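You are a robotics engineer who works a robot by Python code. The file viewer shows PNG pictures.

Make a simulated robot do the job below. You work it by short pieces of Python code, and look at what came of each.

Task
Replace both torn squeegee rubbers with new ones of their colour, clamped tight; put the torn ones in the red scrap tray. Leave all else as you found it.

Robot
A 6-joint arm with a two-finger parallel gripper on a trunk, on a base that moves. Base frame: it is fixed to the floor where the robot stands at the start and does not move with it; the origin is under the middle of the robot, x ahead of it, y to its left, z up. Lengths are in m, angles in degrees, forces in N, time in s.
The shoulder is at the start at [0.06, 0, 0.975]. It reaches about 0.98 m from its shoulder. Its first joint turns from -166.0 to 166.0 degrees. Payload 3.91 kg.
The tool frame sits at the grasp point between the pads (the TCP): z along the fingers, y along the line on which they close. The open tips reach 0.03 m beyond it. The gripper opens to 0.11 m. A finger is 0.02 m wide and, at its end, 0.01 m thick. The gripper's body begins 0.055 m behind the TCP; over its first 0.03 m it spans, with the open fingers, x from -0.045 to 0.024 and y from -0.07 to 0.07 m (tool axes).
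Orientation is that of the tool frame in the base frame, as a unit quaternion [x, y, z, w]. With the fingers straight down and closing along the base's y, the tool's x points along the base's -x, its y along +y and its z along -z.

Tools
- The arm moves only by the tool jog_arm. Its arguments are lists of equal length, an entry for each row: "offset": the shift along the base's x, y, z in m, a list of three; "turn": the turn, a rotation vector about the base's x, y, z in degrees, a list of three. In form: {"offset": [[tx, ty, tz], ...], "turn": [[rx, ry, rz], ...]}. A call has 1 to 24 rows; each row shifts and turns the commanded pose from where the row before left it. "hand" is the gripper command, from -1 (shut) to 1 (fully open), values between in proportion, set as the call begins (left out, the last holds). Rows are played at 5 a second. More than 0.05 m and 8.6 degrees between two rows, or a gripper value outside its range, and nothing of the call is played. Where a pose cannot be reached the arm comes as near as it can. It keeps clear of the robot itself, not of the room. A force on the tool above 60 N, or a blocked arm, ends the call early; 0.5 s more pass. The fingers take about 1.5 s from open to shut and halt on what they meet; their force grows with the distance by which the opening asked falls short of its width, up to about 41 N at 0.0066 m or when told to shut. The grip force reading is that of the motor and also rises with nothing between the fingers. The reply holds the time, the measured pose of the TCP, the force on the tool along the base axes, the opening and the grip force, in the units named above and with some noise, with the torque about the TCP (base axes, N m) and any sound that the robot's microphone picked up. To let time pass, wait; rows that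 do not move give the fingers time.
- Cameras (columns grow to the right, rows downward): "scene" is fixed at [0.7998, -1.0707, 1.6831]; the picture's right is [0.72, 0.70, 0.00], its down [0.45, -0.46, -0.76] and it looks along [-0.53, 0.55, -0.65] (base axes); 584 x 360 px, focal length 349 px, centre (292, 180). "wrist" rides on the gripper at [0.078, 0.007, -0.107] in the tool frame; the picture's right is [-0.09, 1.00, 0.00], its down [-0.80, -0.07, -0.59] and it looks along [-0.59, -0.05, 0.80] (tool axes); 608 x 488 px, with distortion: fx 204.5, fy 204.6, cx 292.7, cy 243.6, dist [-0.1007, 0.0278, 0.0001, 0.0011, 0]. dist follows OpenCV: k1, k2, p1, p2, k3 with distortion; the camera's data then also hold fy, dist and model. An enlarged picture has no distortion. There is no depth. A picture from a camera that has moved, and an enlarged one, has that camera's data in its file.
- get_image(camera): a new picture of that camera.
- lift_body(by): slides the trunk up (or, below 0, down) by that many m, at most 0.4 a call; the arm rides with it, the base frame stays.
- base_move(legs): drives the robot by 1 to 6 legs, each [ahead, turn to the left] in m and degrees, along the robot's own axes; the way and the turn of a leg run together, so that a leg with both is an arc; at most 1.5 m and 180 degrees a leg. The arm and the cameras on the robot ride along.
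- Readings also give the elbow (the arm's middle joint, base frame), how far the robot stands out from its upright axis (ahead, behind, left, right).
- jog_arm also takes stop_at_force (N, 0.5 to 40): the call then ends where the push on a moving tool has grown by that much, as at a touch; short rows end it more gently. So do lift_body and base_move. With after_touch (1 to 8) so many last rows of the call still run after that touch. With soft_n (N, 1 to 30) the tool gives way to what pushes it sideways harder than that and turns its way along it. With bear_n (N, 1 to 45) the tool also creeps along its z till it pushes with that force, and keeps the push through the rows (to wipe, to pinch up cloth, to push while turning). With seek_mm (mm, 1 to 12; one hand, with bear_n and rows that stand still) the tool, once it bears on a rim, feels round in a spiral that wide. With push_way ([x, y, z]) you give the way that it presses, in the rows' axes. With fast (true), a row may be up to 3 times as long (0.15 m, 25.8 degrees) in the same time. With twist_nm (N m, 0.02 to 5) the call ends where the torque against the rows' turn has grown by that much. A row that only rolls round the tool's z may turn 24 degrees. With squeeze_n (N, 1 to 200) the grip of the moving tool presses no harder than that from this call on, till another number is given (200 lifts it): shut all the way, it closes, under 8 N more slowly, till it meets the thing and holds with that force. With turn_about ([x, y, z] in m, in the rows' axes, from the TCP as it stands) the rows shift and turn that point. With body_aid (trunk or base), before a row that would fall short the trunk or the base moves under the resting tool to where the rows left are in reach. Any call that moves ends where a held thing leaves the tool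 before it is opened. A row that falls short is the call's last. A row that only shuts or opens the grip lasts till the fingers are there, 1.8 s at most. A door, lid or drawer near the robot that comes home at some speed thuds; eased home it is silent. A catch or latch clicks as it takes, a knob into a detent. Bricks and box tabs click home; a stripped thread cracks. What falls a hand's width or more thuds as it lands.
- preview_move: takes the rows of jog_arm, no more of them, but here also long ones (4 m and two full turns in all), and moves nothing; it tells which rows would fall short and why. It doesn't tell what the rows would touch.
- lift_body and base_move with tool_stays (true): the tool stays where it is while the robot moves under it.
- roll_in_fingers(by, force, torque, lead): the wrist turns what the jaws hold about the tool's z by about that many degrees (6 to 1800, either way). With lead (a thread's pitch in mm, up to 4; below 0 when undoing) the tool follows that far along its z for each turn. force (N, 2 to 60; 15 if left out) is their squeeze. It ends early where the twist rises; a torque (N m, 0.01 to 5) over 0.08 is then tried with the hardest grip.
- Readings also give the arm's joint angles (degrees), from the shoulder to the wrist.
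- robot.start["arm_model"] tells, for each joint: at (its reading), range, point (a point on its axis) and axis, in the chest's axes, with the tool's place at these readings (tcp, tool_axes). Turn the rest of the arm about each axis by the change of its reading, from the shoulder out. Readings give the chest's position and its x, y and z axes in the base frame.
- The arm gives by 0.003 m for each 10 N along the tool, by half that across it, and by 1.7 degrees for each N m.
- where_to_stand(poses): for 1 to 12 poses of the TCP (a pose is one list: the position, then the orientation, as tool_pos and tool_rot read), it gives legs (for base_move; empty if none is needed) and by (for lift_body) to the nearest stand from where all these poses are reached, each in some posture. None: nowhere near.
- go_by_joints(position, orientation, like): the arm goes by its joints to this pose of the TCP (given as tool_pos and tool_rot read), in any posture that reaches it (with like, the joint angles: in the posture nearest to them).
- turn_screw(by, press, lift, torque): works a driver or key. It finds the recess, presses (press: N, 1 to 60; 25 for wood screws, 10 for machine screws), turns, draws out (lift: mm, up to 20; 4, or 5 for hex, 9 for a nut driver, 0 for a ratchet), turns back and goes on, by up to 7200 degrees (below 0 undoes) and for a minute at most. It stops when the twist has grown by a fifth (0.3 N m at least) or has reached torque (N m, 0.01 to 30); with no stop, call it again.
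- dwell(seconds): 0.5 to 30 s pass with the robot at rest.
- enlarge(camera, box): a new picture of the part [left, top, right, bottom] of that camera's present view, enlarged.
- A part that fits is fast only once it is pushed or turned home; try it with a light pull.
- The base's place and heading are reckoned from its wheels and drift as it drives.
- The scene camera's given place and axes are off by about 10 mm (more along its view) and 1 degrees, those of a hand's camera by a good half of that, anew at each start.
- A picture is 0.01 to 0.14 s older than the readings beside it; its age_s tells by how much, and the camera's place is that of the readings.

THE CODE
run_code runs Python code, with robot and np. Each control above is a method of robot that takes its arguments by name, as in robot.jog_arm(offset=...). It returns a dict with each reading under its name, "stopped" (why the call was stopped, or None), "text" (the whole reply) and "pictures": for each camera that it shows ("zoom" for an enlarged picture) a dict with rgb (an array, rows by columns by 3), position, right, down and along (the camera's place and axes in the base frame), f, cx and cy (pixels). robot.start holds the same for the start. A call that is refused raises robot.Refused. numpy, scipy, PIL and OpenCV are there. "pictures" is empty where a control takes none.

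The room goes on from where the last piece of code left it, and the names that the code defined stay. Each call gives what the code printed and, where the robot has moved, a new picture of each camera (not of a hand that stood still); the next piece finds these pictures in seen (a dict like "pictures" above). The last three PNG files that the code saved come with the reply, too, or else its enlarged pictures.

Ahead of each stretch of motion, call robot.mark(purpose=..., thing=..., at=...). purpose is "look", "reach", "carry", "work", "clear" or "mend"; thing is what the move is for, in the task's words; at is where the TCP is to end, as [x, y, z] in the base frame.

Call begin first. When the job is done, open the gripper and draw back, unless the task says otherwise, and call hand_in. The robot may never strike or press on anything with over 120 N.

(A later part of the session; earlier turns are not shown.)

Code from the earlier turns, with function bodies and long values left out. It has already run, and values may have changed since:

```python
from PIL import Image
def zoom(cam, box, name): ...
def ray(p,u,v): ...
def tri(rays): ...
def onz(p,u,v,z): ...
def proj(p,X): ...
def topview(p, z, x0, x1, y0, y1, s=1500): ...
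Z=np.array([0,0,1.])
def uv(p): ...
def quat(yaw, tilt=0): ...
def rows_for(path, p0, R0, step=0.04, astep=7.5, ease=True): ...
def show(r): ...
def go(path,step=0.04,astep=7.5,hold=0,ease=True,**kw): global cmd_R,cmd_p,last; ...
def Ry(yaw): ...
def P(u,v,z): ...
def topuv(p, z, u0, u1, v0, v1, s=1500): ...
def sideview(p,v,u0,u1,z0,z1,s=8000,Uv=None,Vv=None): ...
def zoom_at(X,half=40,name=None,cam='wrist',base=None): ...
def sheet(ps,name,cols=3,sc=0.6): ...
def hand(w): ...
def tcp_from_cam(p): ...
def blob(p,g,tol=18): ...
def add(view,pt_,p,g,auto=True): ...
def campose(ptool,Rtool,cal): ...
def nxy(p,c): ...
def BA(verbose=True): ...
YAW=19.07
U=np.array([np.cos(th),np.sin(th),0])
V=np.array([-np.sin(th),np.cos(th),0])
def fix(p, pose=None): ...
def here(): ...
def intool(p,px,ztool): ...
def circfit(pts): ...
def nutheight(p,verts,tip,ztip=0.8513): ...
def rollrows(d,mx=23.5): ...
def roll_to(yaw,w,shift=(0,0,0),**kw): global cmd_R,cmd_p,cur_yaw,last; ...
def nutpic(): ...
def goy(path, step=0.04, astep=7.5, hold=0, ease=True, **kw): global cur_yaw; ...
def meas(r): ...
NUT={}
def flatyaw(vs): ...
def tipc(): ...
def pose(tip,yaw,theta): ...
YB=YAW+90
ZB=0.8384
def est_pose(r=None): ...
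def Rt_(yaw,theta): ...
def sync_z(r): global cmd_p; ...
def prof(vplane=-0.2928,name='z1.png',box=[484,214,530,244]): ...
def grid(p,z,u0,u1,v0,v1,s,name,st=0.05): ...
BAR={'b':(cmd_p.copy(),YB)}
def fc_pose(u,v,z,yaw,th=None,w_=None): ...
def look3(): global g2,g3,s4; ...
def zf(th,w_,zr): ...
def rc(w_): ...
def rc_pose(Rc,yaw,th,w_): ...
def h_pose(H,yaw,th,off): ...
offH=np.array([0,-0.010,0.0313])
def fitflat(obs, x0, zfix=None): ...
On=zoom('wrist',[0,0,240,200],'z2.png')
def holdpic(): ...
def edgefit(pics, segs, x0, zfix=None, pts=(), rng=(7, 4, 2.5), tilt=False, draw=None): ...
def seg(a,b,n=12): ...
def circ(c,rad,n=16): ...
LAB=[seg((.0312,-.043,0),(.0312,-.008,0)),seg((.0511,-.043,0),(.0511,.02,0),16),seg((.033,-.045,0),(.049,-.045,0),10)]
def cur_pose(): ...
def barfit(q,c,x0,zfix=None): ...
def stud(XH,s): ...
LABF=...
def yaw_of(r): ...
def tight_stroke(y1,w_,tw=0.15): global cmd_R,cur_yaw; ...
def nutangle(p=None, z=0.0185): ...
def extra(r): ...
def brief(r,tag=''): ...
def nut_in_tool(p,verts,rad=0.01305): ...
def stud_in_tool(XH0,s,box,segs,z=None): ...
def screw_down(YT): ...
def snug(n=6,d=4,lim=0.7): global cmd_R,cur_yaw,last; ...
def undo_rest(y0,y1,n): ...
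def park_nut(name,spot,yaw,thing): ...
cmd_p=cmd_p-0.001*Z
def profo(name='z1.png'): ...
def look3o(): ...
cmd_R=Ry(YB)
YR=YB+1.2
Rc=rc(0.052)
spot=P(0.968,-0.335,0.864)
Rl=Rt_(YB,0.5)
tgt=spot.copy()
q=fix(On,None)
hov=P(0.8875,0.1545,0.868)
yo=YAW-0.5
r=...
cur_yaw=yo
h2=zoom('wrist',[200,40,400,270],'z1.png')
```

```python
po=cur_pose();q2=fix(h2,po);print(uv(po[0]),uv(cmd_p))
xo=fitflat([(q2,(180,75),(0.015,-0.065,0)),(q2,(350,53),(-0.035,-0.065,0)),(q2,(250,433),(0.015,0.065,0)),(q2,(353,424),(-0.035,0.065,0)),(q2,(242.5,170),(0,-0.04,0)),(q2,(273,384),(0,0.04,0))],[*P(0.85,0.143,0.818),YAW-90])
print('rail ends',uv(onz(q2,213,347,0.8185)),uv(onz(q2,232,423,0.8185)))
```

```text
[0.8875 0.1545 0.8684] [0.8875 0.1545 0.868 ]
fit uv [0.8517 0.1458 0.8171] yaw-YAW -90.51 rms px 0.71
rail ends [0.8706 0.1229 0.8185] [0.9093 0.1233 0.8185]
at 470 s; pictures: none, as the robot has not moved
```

```python
tgt=P(0.889,0.1555,0.8425)
r=goy([(tgt+0.01*Z,yo),(tgt,yo)],step=0.012,hand=hand(0.059))
r=robot.jog_arm(offset=[[0,0,0]],turn=[[0,0,0]],hand=-1,squeeze_n=28);last=r;show(r)
def holdpic2(): return robot.enlarge(camera='wrist',box=[190,50,410,270])['pictures']['zoom']
h1=holdpic2();Image.fromarray(h1['rgb']).save('z1.png')
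rel=cmd_R.inv().apply(xo[:3]-cmd_p);print(rel)
if abs(r['grip_width']-0.049)<0.0015:
    yy=YB+1.0
    hov=P(0.6733,0.0903,0)-Ry(yy).apply([rel[0],-0.010,0]);hov[2]=0.892
    robot.mark(purpose="carry", thing="new orange rubber", at=list(hov-0.023*Z))
    r=goy([(cmd_p+0.03*Z,yo),(cmd_p+0.062*Z-0.03*U-0.003*V,yo+12),(hov+0.018*Z+0.02*U,yy-3),(hov+0.008*Z,yy),(hov,yy)],step=0.024,astep=8,hold=1)
    h2=holdpic2();Image.fromarray(h2['rgb']).save('z2.png')
    zoom('scene',[480,140,530,186],'z3.png')
```

```text
t 471.2 pos [0.7901 0.4376 0.8404] uv [0.8897 0.1554 0.8404] cmd-meas [-0.0007 -0.0002  0.0021] eul [18.6  0.1 -0.1] F [0.1, -0.3, 0.4] M [-0.01, 0.01, -0.01] w 0.0587 gf 0.0 J [-20.0, 41.1, 0.0, 88.3, -0.2, 50.9, 20.7] stopped None
   > joints allow a turn about the tool's z of: [150.0, -190.0]
t 472.6 pos [0.7904 0.4378 0.8406] uv [0.8901 0.1555 0.8406] cmd-meas [-0.001  -0.0004  0.0019] eul [18.8 -0.1 -0.1] F [0.2, 0.3, -0.8] M [-0.01, 0.03, -0.02] w 0.0495 gf 24.2 J [-20.0, 40.9, 0.0, 88.6, -0.1, 50.4, 20.6] stopped None
   > mean force: [0.07, 0.12, 0.1]
   > joints allow a turn about the tool's z of: [150.0, -190.0]
[ 0.0372 -0.01    0.0254]
t 476.3 pos [0.5836 0.3356 0.8919] uv [0.6612 0.1265 0.8919] cmd-meas [0.0011 0.0012 0.0001] eul [110.1   0.1  -0.2] F [-0.5, 0.6, -0.4] M [0.0, 0.0, -0.01] w 0.0497 gf 23.9 J [-27.9, 11.6, 0.0, 129.1, -0.1, 39.3, -62.8] stopped None
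   > joints allow a turn about the tool's z of: [230.0, -110.0]
at 476 s; pictures: scene, wrist, z1.png, z2.png, z3.png
```

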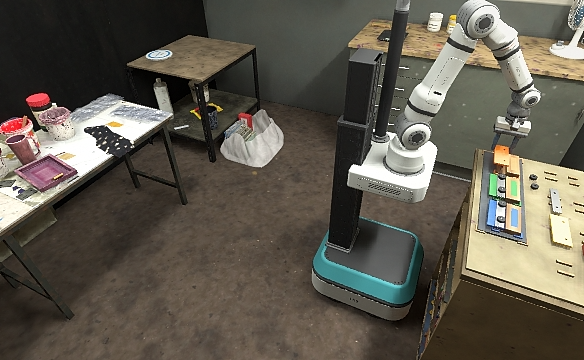

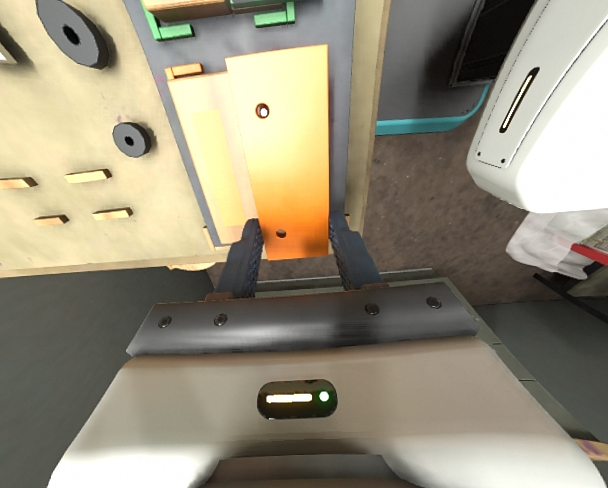

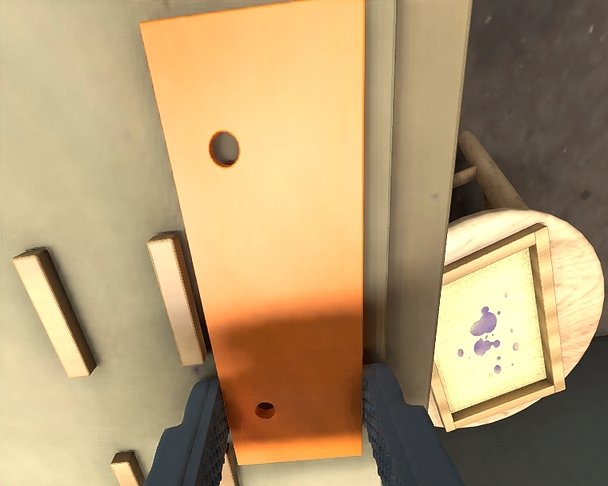

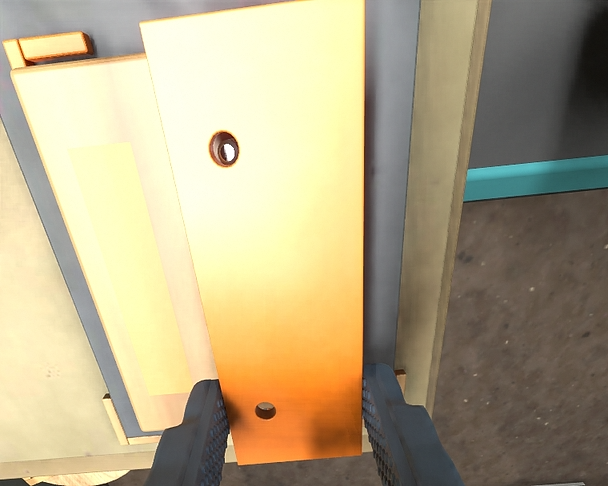

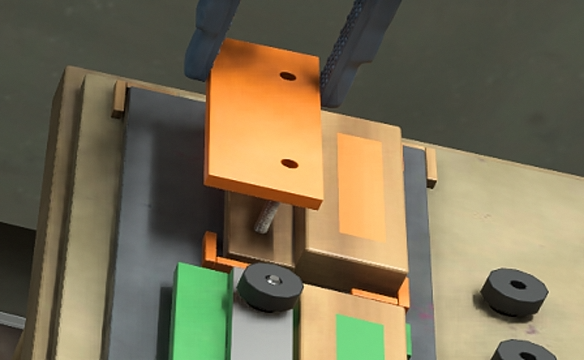

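```python
h3=zoom('wrist',[185,70,290,154],'z2.png')
po=cur_pose();q2,q3=fix(h2,po),fix(h3,po);print(uv(po[0]))
xr=fitflat([(q2,(140,23),(0.015,-0.065,0)),(q2,(238,464),(0.015,0.065,0)),(q2,(361,456),(-0.035,0.065,0)),(q2,(224.5,149),(0,-0.04,0)),(q2,(265,410),(0,0.04,0))],[*P(0.674,0.09,0.867),YAW+1])
LABO=[seg((.0312,-.043,0),(.0312,.04,0),20),seg((.0511,-.043,0),(.0511,.043,0),20),seg((.033,-.045,0),(.049,-.045,0),10),seg((.036,.045,0),(.049,.045,0),6)]
x0=fitflat([(q2,(132,142),(0.0312,-0.045,0)),(q2,(68,148),(0.0511,-0.045,0)),(q2,(147,395),(0.0511,0.045,0)),(q2,(229,152),(0,-0.04,0.015))],[*P(0.674,0.09,ZB),YAW+1])
xh=edgefit([q2,q3],LABO,x0,zfix=ZB+0.0005,draw='z1.png')
print(proj(q3,stud(xh,-1)),proj(q2,stud(xh,-1)))
```

```text
[0.6627 0.1273 0.8916]
fit uv [0.6733 0.089  0.8679] yaw-YAW 0.63 rms px 0.93
fit uv [0.675  0.0902 0.8393] yaw-YAW -0.37 rms px 0.81
uv [0.6749 0.0899 0.8389] yaw-YAW 0.44 tilt [] n 27 med px 0.14
[453.1307 258.1387] [227.0861 152.1499]
at 476 s; pictures: z2.png, z1.png
```

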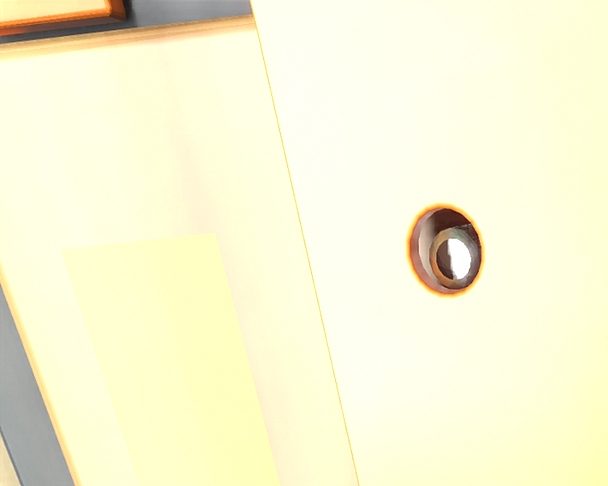

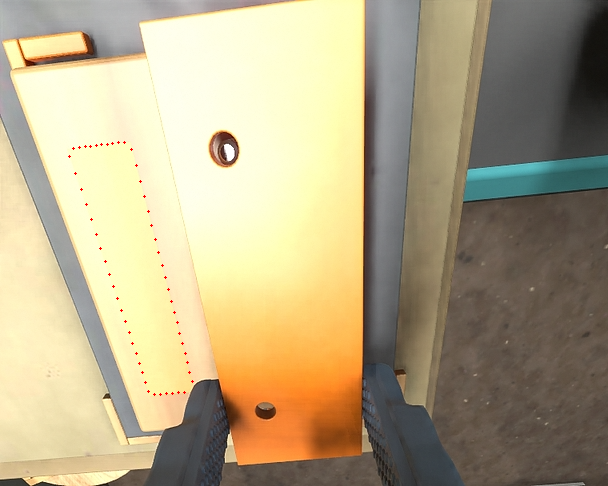

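```python
yy=cur_yaw-0.2
r=goy([(cmd_p+0.0011*U+0.0006*V-0.0045*Z,yy)],step=0.003)
h2=holdpic2();h3=zoom('wrist',[185,70,290,154],'z2.png')
po=cur_pose();q2,q3=fix(h2,po),fix(h3,po);print(uv(po[0]))
xr=fitflat([(q2,(140,23),(0.015,-0.065,0)),(q2,(238,464),(0.015,0.065,0)),(q2,(361,456),(-0.035,0.065,0)),(q2,(224.5,149),(0,-0.04,0)),(q2,(265,410),(0,0.04,0))],[*P(0.674,0.09,0.867),YAW+1])
xh=edgefit([q2,q3],LABO,xh,zfix=ZB+0.0005,draw='z1.png',rng=(10,5,2.5))
print(proj(q3,stud(xh,-1)))
```

```text
t 477.1 pos [0.5846 0.3367 0.887 ] uv [0.6625 0.1272 0.887 ] cmd-meas [0.0009 0.0011 0.0005] eul [110.1   0.1  -0.2] F [-0.4, 0.1, -0.4] M [0.01, 0.01, -0.02] w 0.0497 gf 24.1 J [-27.8, 12.3, 0.0, 129.2, -0.1, 38.6, -62.9] stopped None
   > joints allow a turn about the tool's z of: [230.0, -110.0]
[0.6638 0.1279 0.8875]
fit uv [0.6744 0.0896 0.8639] yaw-YAW 0.55 rms px 0.96
uv [0.6748 0.0909 0.8389] yaw-YAW 0.29 tilt [] n 26 med px 0.17
[460.2791 263.4345]
at 477 s; pictures: scene, wrist, z2.png, z1.png
```

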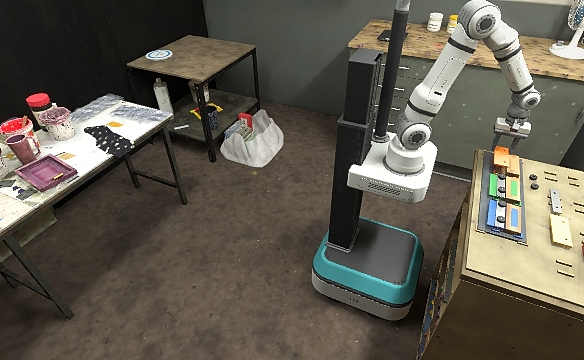

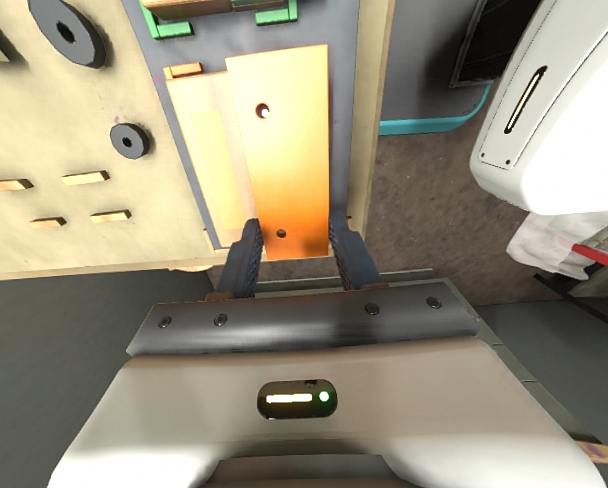

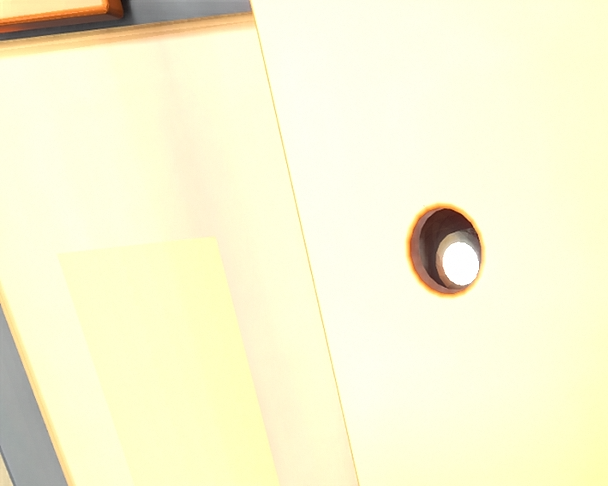

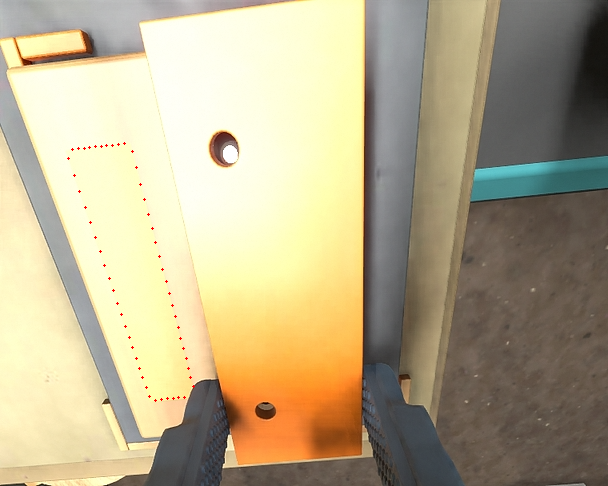

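```python
p1=cmd_p+0.0002*U+0.0011*V;yy=cur_yaw-0.2
r=goy([(p1-0.0015*Z,yy),(np.array([p1[0],p1[1],0.8695]),yy)],step=0.003,ease=False,stop_at_force=3);sync_z(r)
h2=holdpic2();Image.fromarray(h2['rgb']).save('z1.png')
if not r['stopped'] or cmd_p[2]<0.872:
    robot.mark(purpose="clear", thing="new orange rubber", at=list(cmd_p+0.03*Z))
    r=robot.jog_arm(offset=[[0,0,0]]*2,turn=[[0,0,0]]*2,hand=hand(0.06),squeeze_n=200);last=r;show(r)
    h2=holdpic2();Image.fromarray(h2['rgb']).save('z2.png')
profo('z3.png');
```

```text
t 478.9 pos [0.585  0.3382 0.8689] uv [0.6634 0.1285 0.8689] cmd-meas [0.0004 0.0007 0.0006] eul [110.1   0.1  -0.2] F [-1.4, 0.2, -0.1] M [0.0, -0.01, -0.03] w 0.0497 gf 24.7 J [-28.0, 14.5, 0.0, 129.8, -0.1, 35.8, -62.6] stopped None
   > joints allow a turn about the tool's z of: [230.0, -110.0]
t 479.9 pos [0.585  0.3382 0.8687] uv [0.6634 0.1285 0.8687] cmd-meas [0.0004 0.0007 0.0008] eul [110.1   0.1  -0.2] F [-0.3, -0.2, 1.0] M [0.01, 0.01, 0.01] w 0.0595 gf 0.1 J [-28.0, 14.6, 0.0, 129.8, -0.1, 35.7, -62.7] stopped None
   > mean force: [-0.1, 0.05, -0.05]
   > joints allow a turn about the tool's z of: [230.0, -110.0]
at 480 s; pictures: scene, wrist, z1.png, z2.png, z3.png
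```

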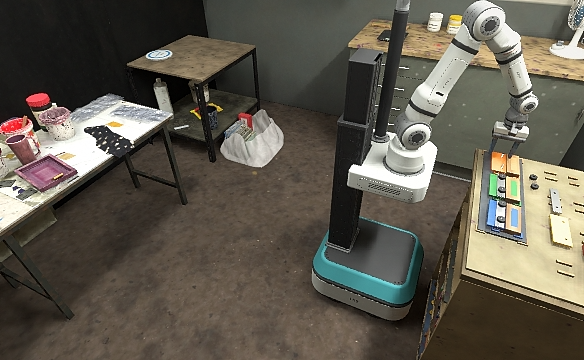

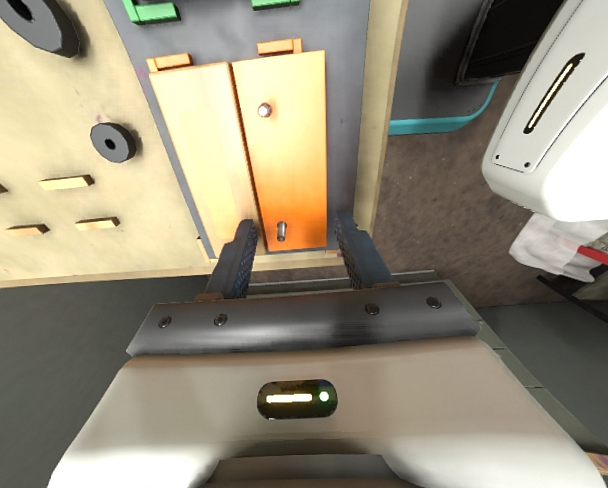

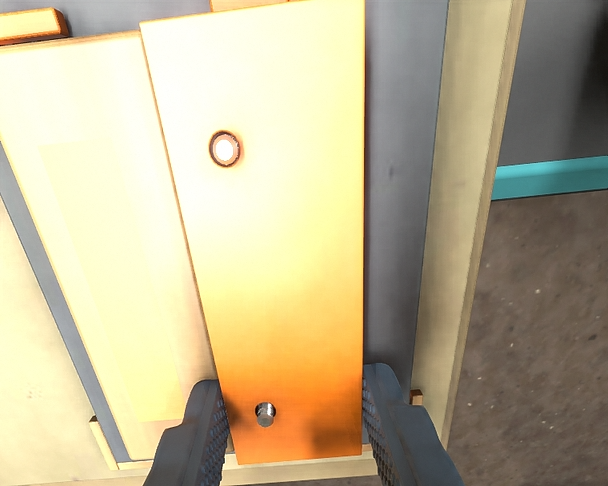

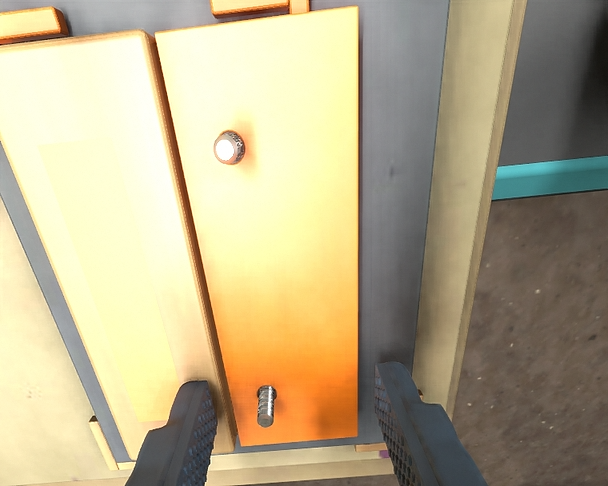

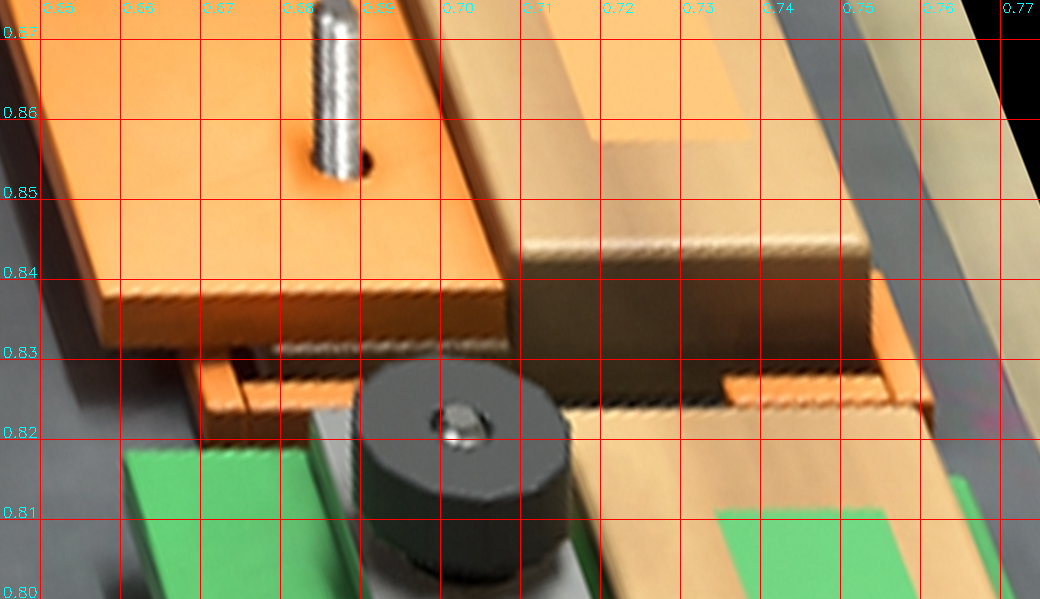

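```python
po=cur_pose();q2=fix(h2,po);print(uv(po[0]))
XO=fitflat([(q2,(225.5,149.5),(0,-0.04,0.015)),(q2,(265,422),(0,0.04,0.015))],[*P(0.674,0.09,ZB),YAW+1],zfix=ZB+0.0003)
bp=BAR['o'][0]
robot.mark(purpose="reach", thing="clamp bar of the orange squeegee", at=list(bp))
r=goy([(cmd_p+0.026*Z,cur_yaw)],step=0.02)
r=goy([(cmd_p+0.006*Z+0.025*U-0.02*V,YB),(bp+0.04*Z-0.018*U+0.018*V,YB),(bp+0.015*Z,YB)],step=0.035,hand=hand(0.038),hold=1)
h2=holdpic();Image.fromarray(h2['rgb']).save('z1.png')
```

```text
[0.664 0.129 0.869]
fit uv [0.6742 0.0903 0.8387] yaw-YAW 0.01 rms px 0.17
t 480.9 pos [0.5838 0.338  0.8944] uv [0.6622 0.1287 0.8944] cmd-meas [0.0016 0.0009 0.0011] eul [110.1   0.1  -0.1] F [0.4, 0.4, -0.3] M [-0.02, 0.03, 0.0] w 0.0595 gf 0.0 J [-28.0, 11.4, 0.0, 128.6, -0.1, 40.0, -62.7] stopped None
   > joints allow a turn about the tool's z of: [230.0, -110.0]
t 483.2 pos [0.8203 0.2245 0.8646] uv [ 0.8486 -0.0558  0.8646] cmd-meas [0.0001 0.0009 0.0005] eul [109.1   0.   -0. ] F [0.3, 0.7, 0.2] M [0.01, 0.01, -0.02] w 0.0376 gf 0.0 J [0.6, 30.2, 0.0, 104.5, 0.0, 45.4, -90.4] stopped None
   > joints allow a turn about the tool's z of: [260.0, -80.0]
at 483 s; pictures: scene, wrist, z1.png
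```

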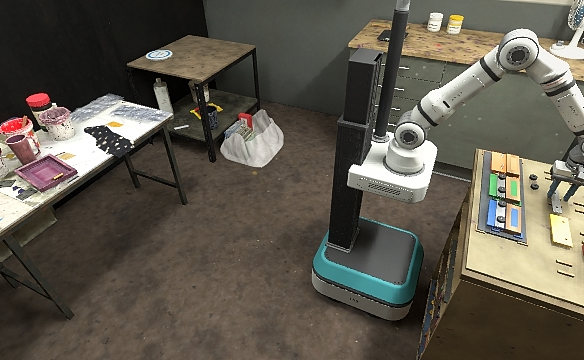

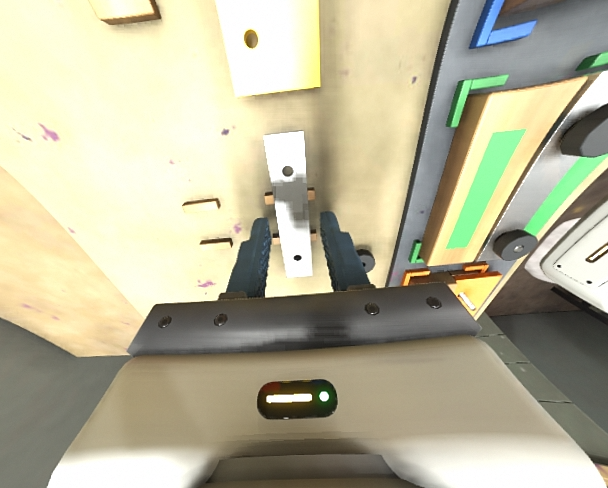

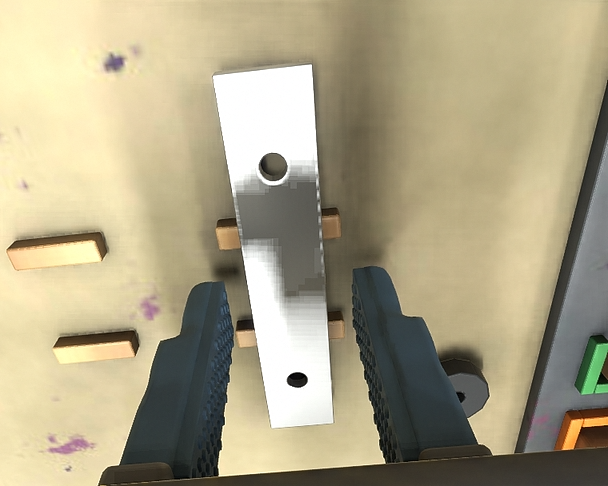

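```python
pe,Rm=est_pose()
xb=barfit(fix(h2,(cmd_p,Rm)),[(213,75),(312,66),(271,428),(333,423)],[*P(0.849,-0.055,0.8235),YAW])
tgt=np.array([xb[0],xb[1],xb[2]-0.004+0.03])
r=goy([(tgt,xb[3]+90)],step=0.01)
r=robot.jog_arm(offset=[[0,0,0]],turn=[[0,0,0]],hand=-1,squeeze_n=16);last=r;show(r)
hov=np.array([XO[0],XO[1],0.8890])
robot.mark(purpose="carry", thing="clamp bar of the orange squeegee", at=list(hov-0.02*Z))
yy=XO[3]+90
r=goy([(cmd_p+0.025*Z,cur_yaw),(cmd_p+0.05*Z-0.022*U+0.022*V,YB),(hov+0.013*Z+0.015*U-0.008*V,yy),(hov+0.005*Z,yy),(hov,yy)],step=0.026,hold=1)
h2=holdpic();Image.fromarray(h2['rgb']).save('z1.png')
h3=zoom('wrist',[225,125,325,205],'z2.png')
```

```text
fit uv [ 0.8502 -0.0537  0.824 ] yaw-YAW -0.15 rms px 0.62
t 484.1 pos [0.8207 0.2256 0.8476] uv [ 0.8494 -0.0549  0.8476] cmd-meas [0.0004 0.0015 0.0024] eul [109.1   0.   -0. ] F [0.2, 0.1, -1.0] M [0.03, -0.01, -0.01] w 0.0376 gf 0.1 J [0.5, 31.6, 0.0, 104.8, -0.1, 43.7, -90.2] stopped None
   > joints allow a turn about the tool's z of: [260.0, -80.0]
t 485.3 pos [0.8209 0.2257 0.8481] uv [ 0.8496 -0.0549  0.8481] cmd-meas [0.0002 0.0014 0.0019] eul [109.1   0.   -0. ] F [-0.1, -0.5, 0.4] M [0.01, 0.03, -0.02] w 0.0253 gf 13.8 J [0.5, 31.7, 0.0, 104.6, -0.1, 43.8, -90.2] stopped None
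   > mean force: [0.0, 0.1, -0.06]
   > joints allow a turn about the tool's z of: [260.0, -80.0]
t 488.3 pos [0.6074 0.3046 0.8881] uv [0.6736 0.0894 0.8881] cmd-meas [0.0003 0.001  0.0009] eul [109.   0.  -0.] F [0.3, 0.7, -0.5] M [0.03, 0.03, -0.02] w 0.0252 gf 14.1 J [-21.9, 11.4, 0.0, 130.0, 0.0, 38.7, -67.9] stopped None
   > joints allow a turn about the tool's z of: [240.0, -100.0]
at 488 s; pictures: scene, wrist, z1.png, z2.png
```

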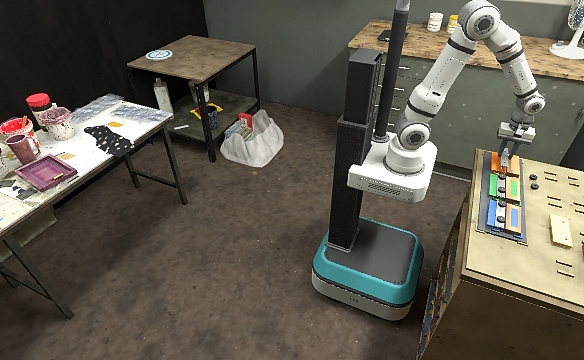

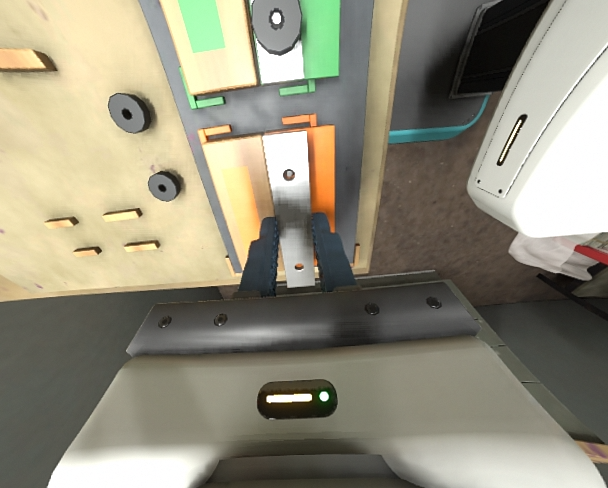

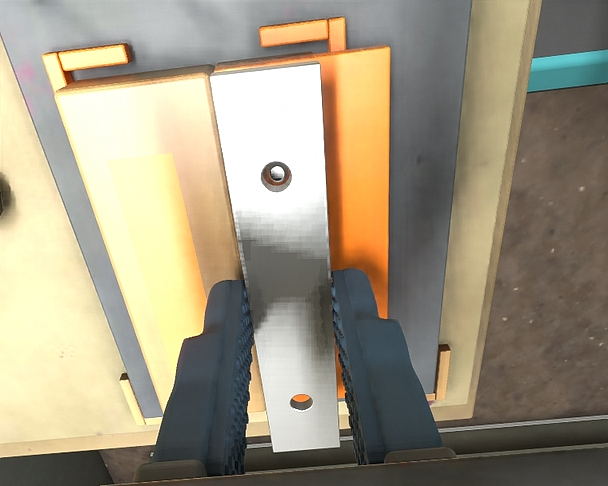

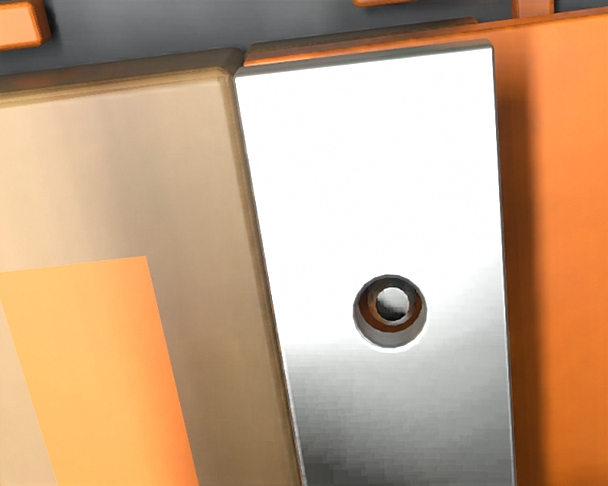

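```python
pe,Rm=est_pose();print(uv(pe),uv(cmd_p))
po=(np.array([cmd_p[0],cmd_p[1],pe[2]]),Rm);q2,q3=fix(h2,po),fix(h3,po)
xb=fitflat([(q3,(235,77),(0.013,-0.065,0)),(q3,(492,47),(-0.013,-0.065,0)),(q2,(273,451),(0.013,0.065,0)),(q2,(340,447),(-0.013,0.065,0)),(q3,(390,311.5),(0,-0.04,0)),(q2,(301.5,402),(0,0.04,0))],[*P(0.674,0.09,0.862),YAW])
xh=edgefit([q2,q3],LAB,XO,zfix=ZB+0.0003,pts=[(q3,(392,303.5),(0,-0.04,0.015))],rng=(12,6,3))
```

```text
[0.6743 0.089  0.8882] [0.6742 0.0903 0.889 ]
fit uv [0.6741 0.0899 0.8611] yaw-YAW -0.2 rms px 0.79
uv [0.6736 0.0911 0.8387] yaw-YAW 0.34 tilt [] n 47 med px 0.15
at 488 s; pictures: none, as the robot has not moved
```

```python
p1=cmd_p-0.0005*U+0.0009*V;yy=cur_yaw+0.5
r=goy([(p1-0.002*Z,yy),(np.array([p1[0],p1[1],0.8700]),yy)],step=0.0035,ease=False,stop_at_force=3);sync_z(r)
h2=holdpic();Image.fromarray(h2['rgb']).save('z1.png')
if not r['stopped'] or cmd_p[2]<0.872:
    robot.mark(purpose="clear", thing="clamp bar of the orange squeegee", at=list(cmd_p+0.03*Z))
    r=robot.jog_arm(offset=[[0,0,0]]*2,turn=[[0,0,0]]*2,hand=hand(0.038),squeeze_n=200);last=r;show(r)
    h2=holdpic();Image.fromarray(h2['rgb']).save('z2.png')
profo('z3.png');
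```

```text
t 489.9 pos [0.6051 0.3063 0.8691] uv [0.672  0.0918 0.8691] cmd-meas [0.0018 0.     0.0009] eul [109.5   0.1  -0.1] F [-0.4, -0.2, 0.1] M [-0.01, 0.02, -0.02] w 0.0252 gf 14.2 J [-22.3, 13.7, 0.0, 131.0, 0.0, 35.4, -68.0] stopped None
   > joints allow a turn about the tool's z of: [240.0, -100.0]
t 490.7 pos [0.6052 0.3064 0.869 ] uv [0.6721 0.0919 0.869 ] cmd-meas [ 0.0017 -0.0001  0.001 ] eul [109.5   0.1  -0.1] F [0.4, 0.4, -0.3] M [0.0, 0.03, 0.03] w 0.0382 gf 0.1 J [-22.3, 13.8, 0.0, 130.9, 0.0, 35.4, -68.0] stopped None
   > mean force: [0.27, -0.02, 0.08]
   > joints allow a turn about the tool's z of: [240.0, -100.0]
at 491 s; pictures: scene, wrist, z1.png, z2.png, z3.png
```

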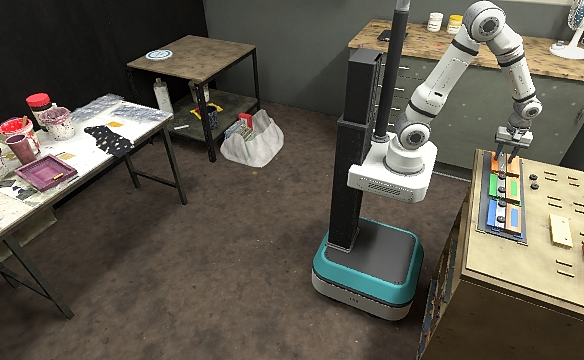

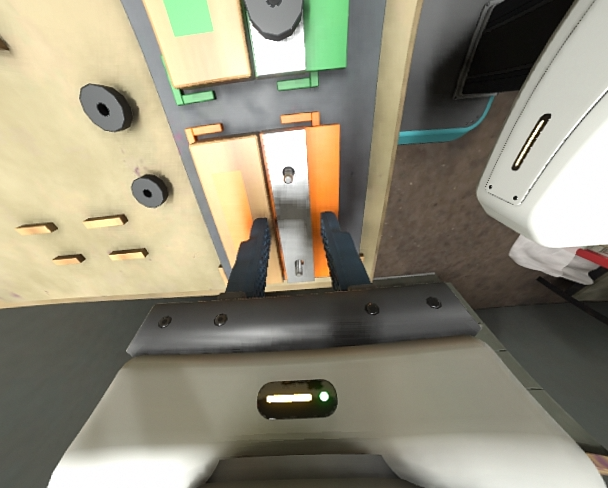

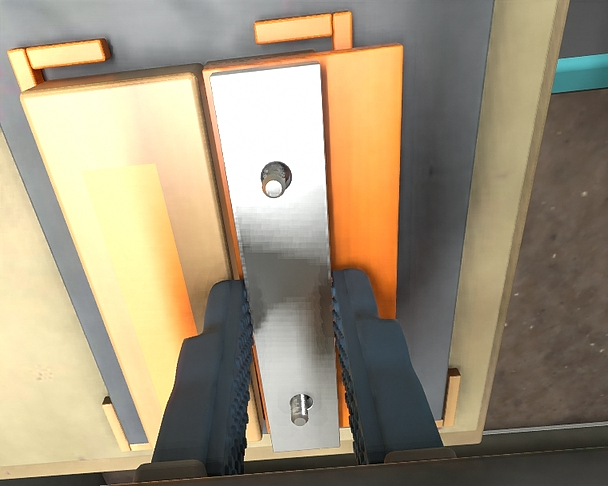

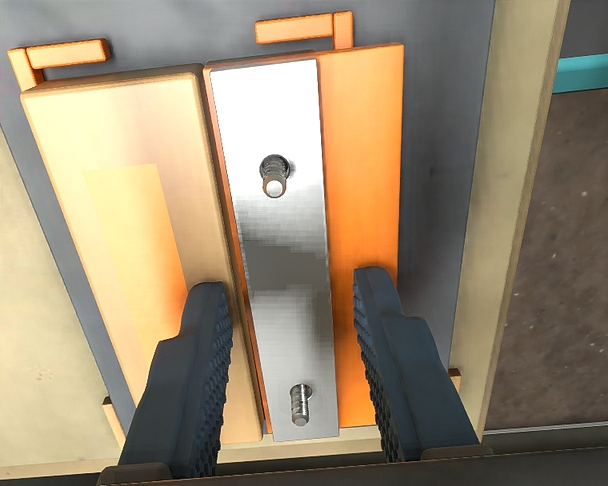

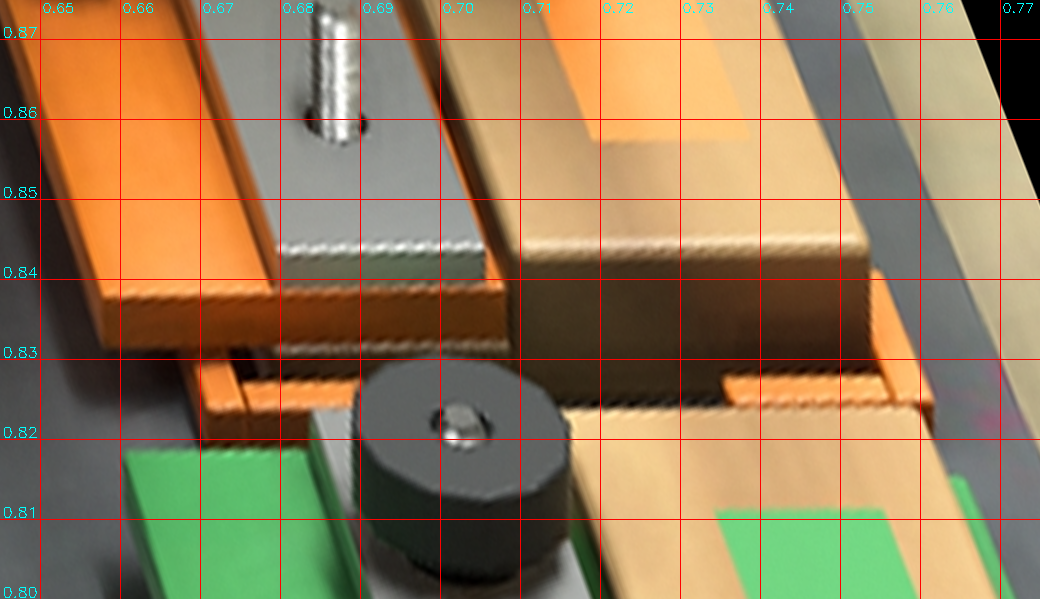

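```python
po=cur_pose();q2=fix(h2,po);print(uv(po[0]))
XO=fitflat([(q2,(274,188),(0,-0.04,0.015)),(q2,(300,421),(0,0.04,0.015))],XO,zfix=ZB+0.0003)
np_,ny=NUT['of'];ny=ny+30
robot.mark(purpose="reach", thing="second thumb nut of the orange squeegee", at=list(np_))
r=goy([(cmd_p+0.015*Z+0.003*U,cur_yaw),(cmd_p+0.026*Z+0.03*U-0.005*V,cur_yaw+3),(np_+0.042*Z-0.012*U,ny),(np_+0.02*Z,ny)],step=0.028,hold=1)
pn=nutpic();Image.fromarray(pn['rgb']).save('z1.png')
```

```text
[0.6737 0.0912 0.8694]
fit uv [0.6742 0.0897 0.8387] yaw-YAW 0.26 rms px 0.18
t 492.7 pos [0.7239 0.3102 0.8629] uv [0.7855 0.0567 0.8629] cmd-meas [0.001  0.0017 0.0001] eul [129.8   0.2  -0.1] F [-0.8, 0.6, 0.3] M [-0.01, 0.03, 0.02] w 0.0382 gf 0.1 J [-13.0, 24.8, 0.0, 114.1, 0.1, 41.3, -97.5] stopped None
   > joints allow a turn about the tool's z of: [270.0, -70.0]
at 493 s; pictures: scene, wrist, z1.png
```

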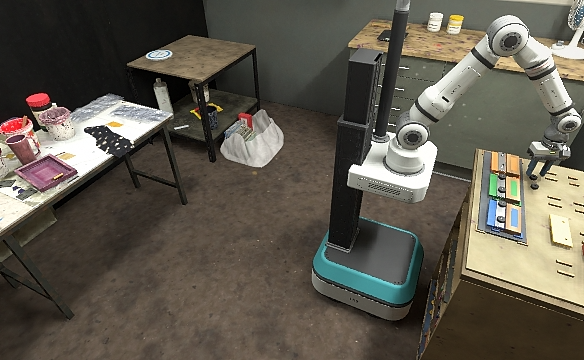

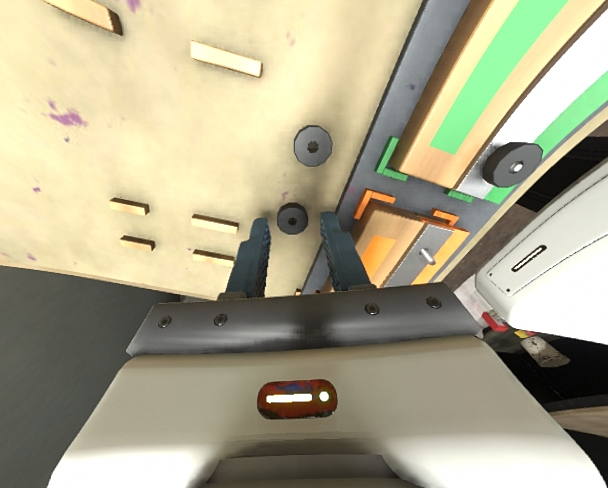

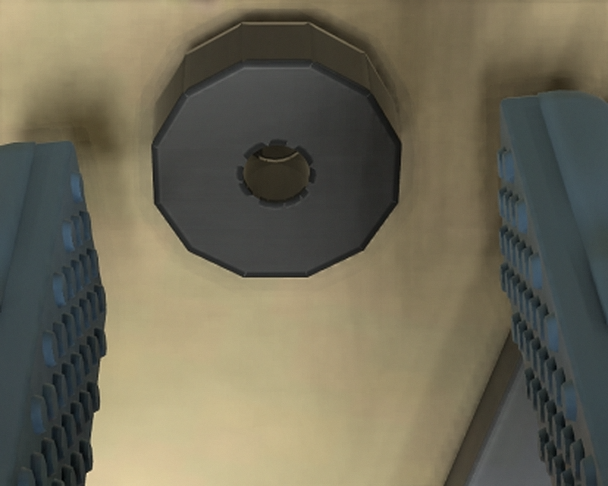

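```python
pe,Rm=est_pose();zt=(pe[2]*2+cmd_p[2])/3-0.8246
e=intool(pn,(276.5,173),zt);print(e)
tgt=cmd_p+cmd_R.apply([e[0]*0.8,e[1]*0.8,0]);tgt[2]=cmd_p[2]-(zt-0.0195)
r=goy([(tgt,ny)],step=0.01)
r=robot.jog_arm(offset=[[0,0,0]],turn=[[0,0,0]],hand=hand(0.0212));last=r;show(r)
pn=nutpic();Image.fromarray(pn['rgb']).save('z2.png');print(nutangle(pn,0.0195))
```

```text
[-0.0008 -0.0018  0.0386]
t 493.7 pos [0.725  0.3122 0.8435] uv [0.7872 0.0582 0.8435] cmd-meas [0.0005 0.0012 0.0004] eul [129.7   0.2  -0.1] F [-0.1, 0.2, 0.1] M [0.01, -0.02, -0.01] w 0.0382 gf 0.1 J [-13.2, 27.0, 0.0, 114.3, 0.1, 38.8, -97.2] stopped None
   > joints allow a turn about the tool's z of: [270.0, -70.0]
t 494.9 pos [0.7252 0.3124 0.8431] uv [0.7875 0.0583 0.8431] cmd-meas [0.0003 0.001  0.0008] eul [129.7   0.2  -0.1] F [-0.7, -0.2, -0.7] M [-0.03, -0.02, -0.02] w 0.0251 gf 20.0 J [-13.2, 27.1, 0.0, 114.3, 0.1, 38.8, -97.2] stopped None
   > mean force: [0.26, -0.34, 0.1]
   > joints allow a turn about the tool's z of: [270.0, -70.0]
(np.float64(6.4), array([-0.0001,  0.    ]), np.float64(2.6))
at 495 s; pictures: scene, wrist, z2.png
```

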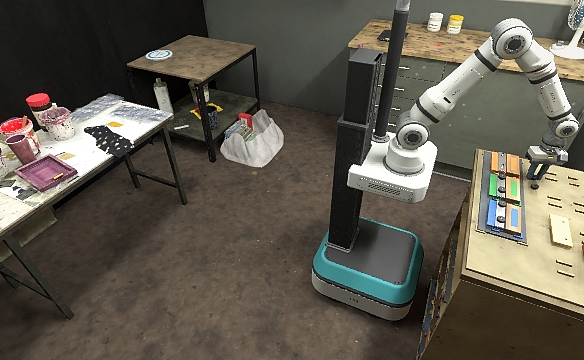

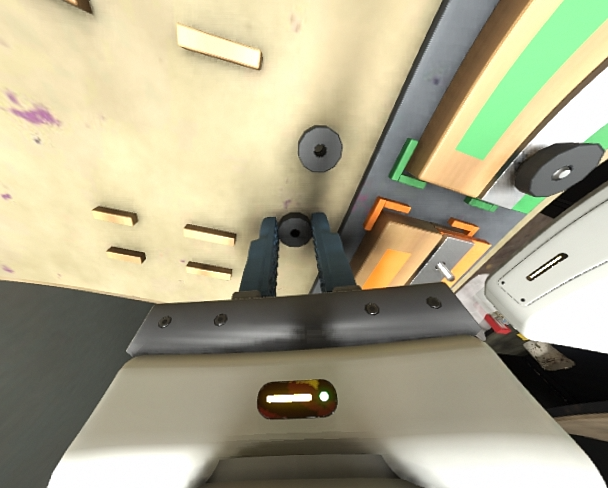

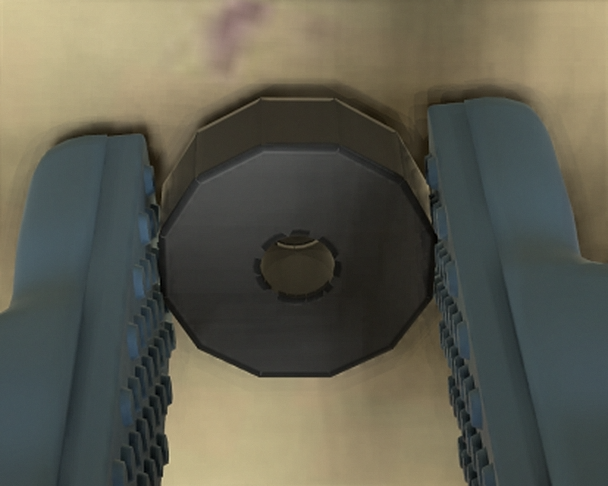

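```python
nut_off=intool(pn,(297.5,266),0.0191);print(nut_off)
sp=stud(XO,1);YT=199
hov=sp-Ry(YT).apply([nut_off[0],nut_off[1],0]);hov[2]=0.8905
robot.mark(purpose="carry", thing="second thumb nut of the orange squeegee", at=list(hov-0.016*Z))
r=goy([(cmd_p+0.025*Z,ny),(cmd_p+0.056*Z-0.02*U+0.012*V,ny+15),(hov+0.014*Z+0.008*U-0.005*V,YT-4),(hov+0.008*Z,YT),(hov,YT)],step=0.024,astep=8,hold=1)
d,xh=stud_in_tool(XO,1,[230,90,450,266],LABF)
pn=nutpic();Image.fromarray(pn['rgb']).save('z2.png')
```

```text
[0.0005 0.0001 0.0191]
t 497.8 pos [0.5936 0.3426 0.8909] uv [0.673  0.1299 0.8909] cmd-meas [ 0.0006  0.0001 -0.0004] eul [-161.     0.1    0.1] F [-0.8, -0.6, -0.6] M [-0.03, -0.01, 0.01] w 0.0251 gf 19.4 J [-27.2, 13.1, 0.0, 127.3, 0.3, 39.5, -152.7] stopped None
   > joints allow a turn about the tool's z of: [320.0, -20.0]
uv [0.6739 0.0909 0.8397] yaw-YAW 0.27 tilt [] n 41 med px 0.14
stud in tool [ 0.0002 -0.0011  0.0359] nut [0.0005 0.0001 0.0191] cmd-meas [ 0.0007 -0.0005  0.0001]
at 498 s; pictures: scene, wrist, z1.png, z2.png
```

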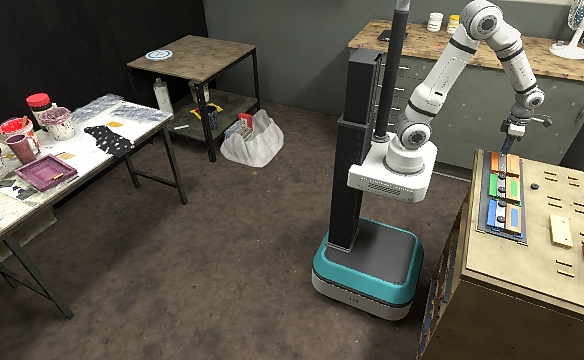

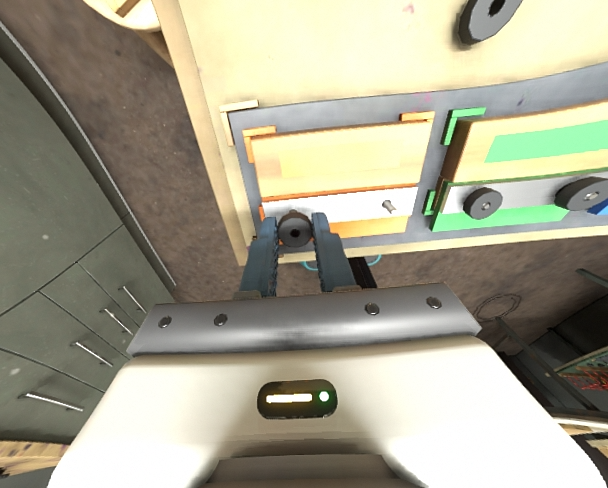

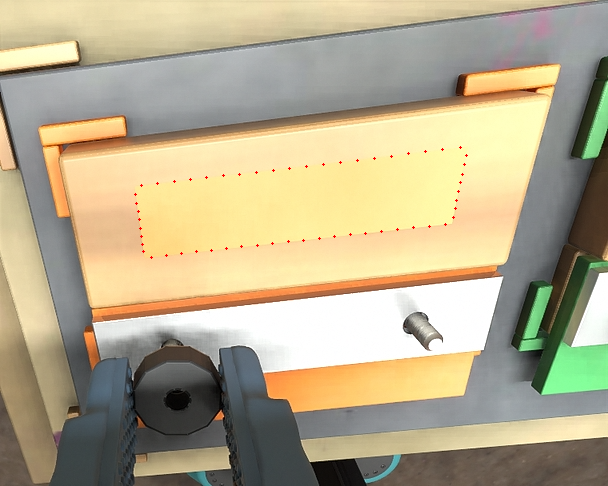

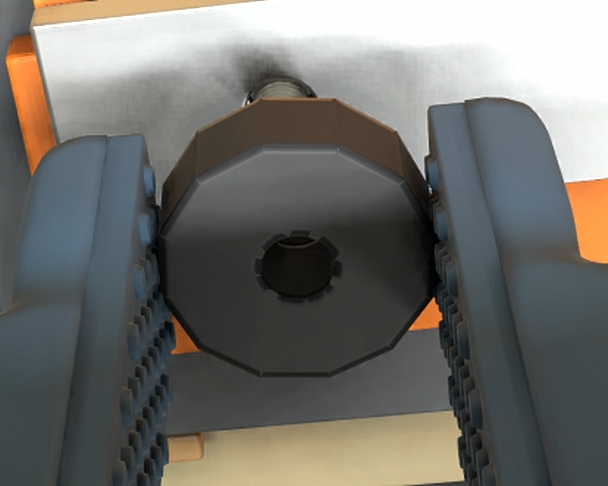

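```python
p1=cmd_p+cmd_R.apply([-0.0003,-0.0010,0])
r=goy([(p1-0.0015*Z,YT),(np.array([p1[0],p1[1],0.871]),YT)],step=0.003,ease=False,stop_at_force=6);sync_z(r);print(uv(cmd_p))
pn=nutpic();Image.fromarray(pn['rgb']).save('z2.png')
```

```text
t 499.9 pos [0.5928 0.3432 0.8757] uv [0.6724 0.1307 0.8757] cmd-meas [ 0.0008  0.0003 -0.0047] eul [-161.1    0.1    0.1] F [0.0, 0.6, 1.2] M [-0.03, 0.02, 0.01] w 0.0251 gf 19.6 J [-27.4, 14.7, 0.0, 128.1, 0.2, 37.1, -152.5] stopped stopped in row 7: the force on the tool changed by as much as was asked; the commanded pose now lies on the row's line, as far along as the tool got
   > joints allow a turn about the tool's z of: [320.0, -20.0]
   > stopped in row 7: the force on the tool changed by as much as was asked; the commanded pose now lies on the row's line, as far along as the tool got
[0.6732 0.1308 0.8753]
at 500 s; pictures: scene, wrist, z2.png
```

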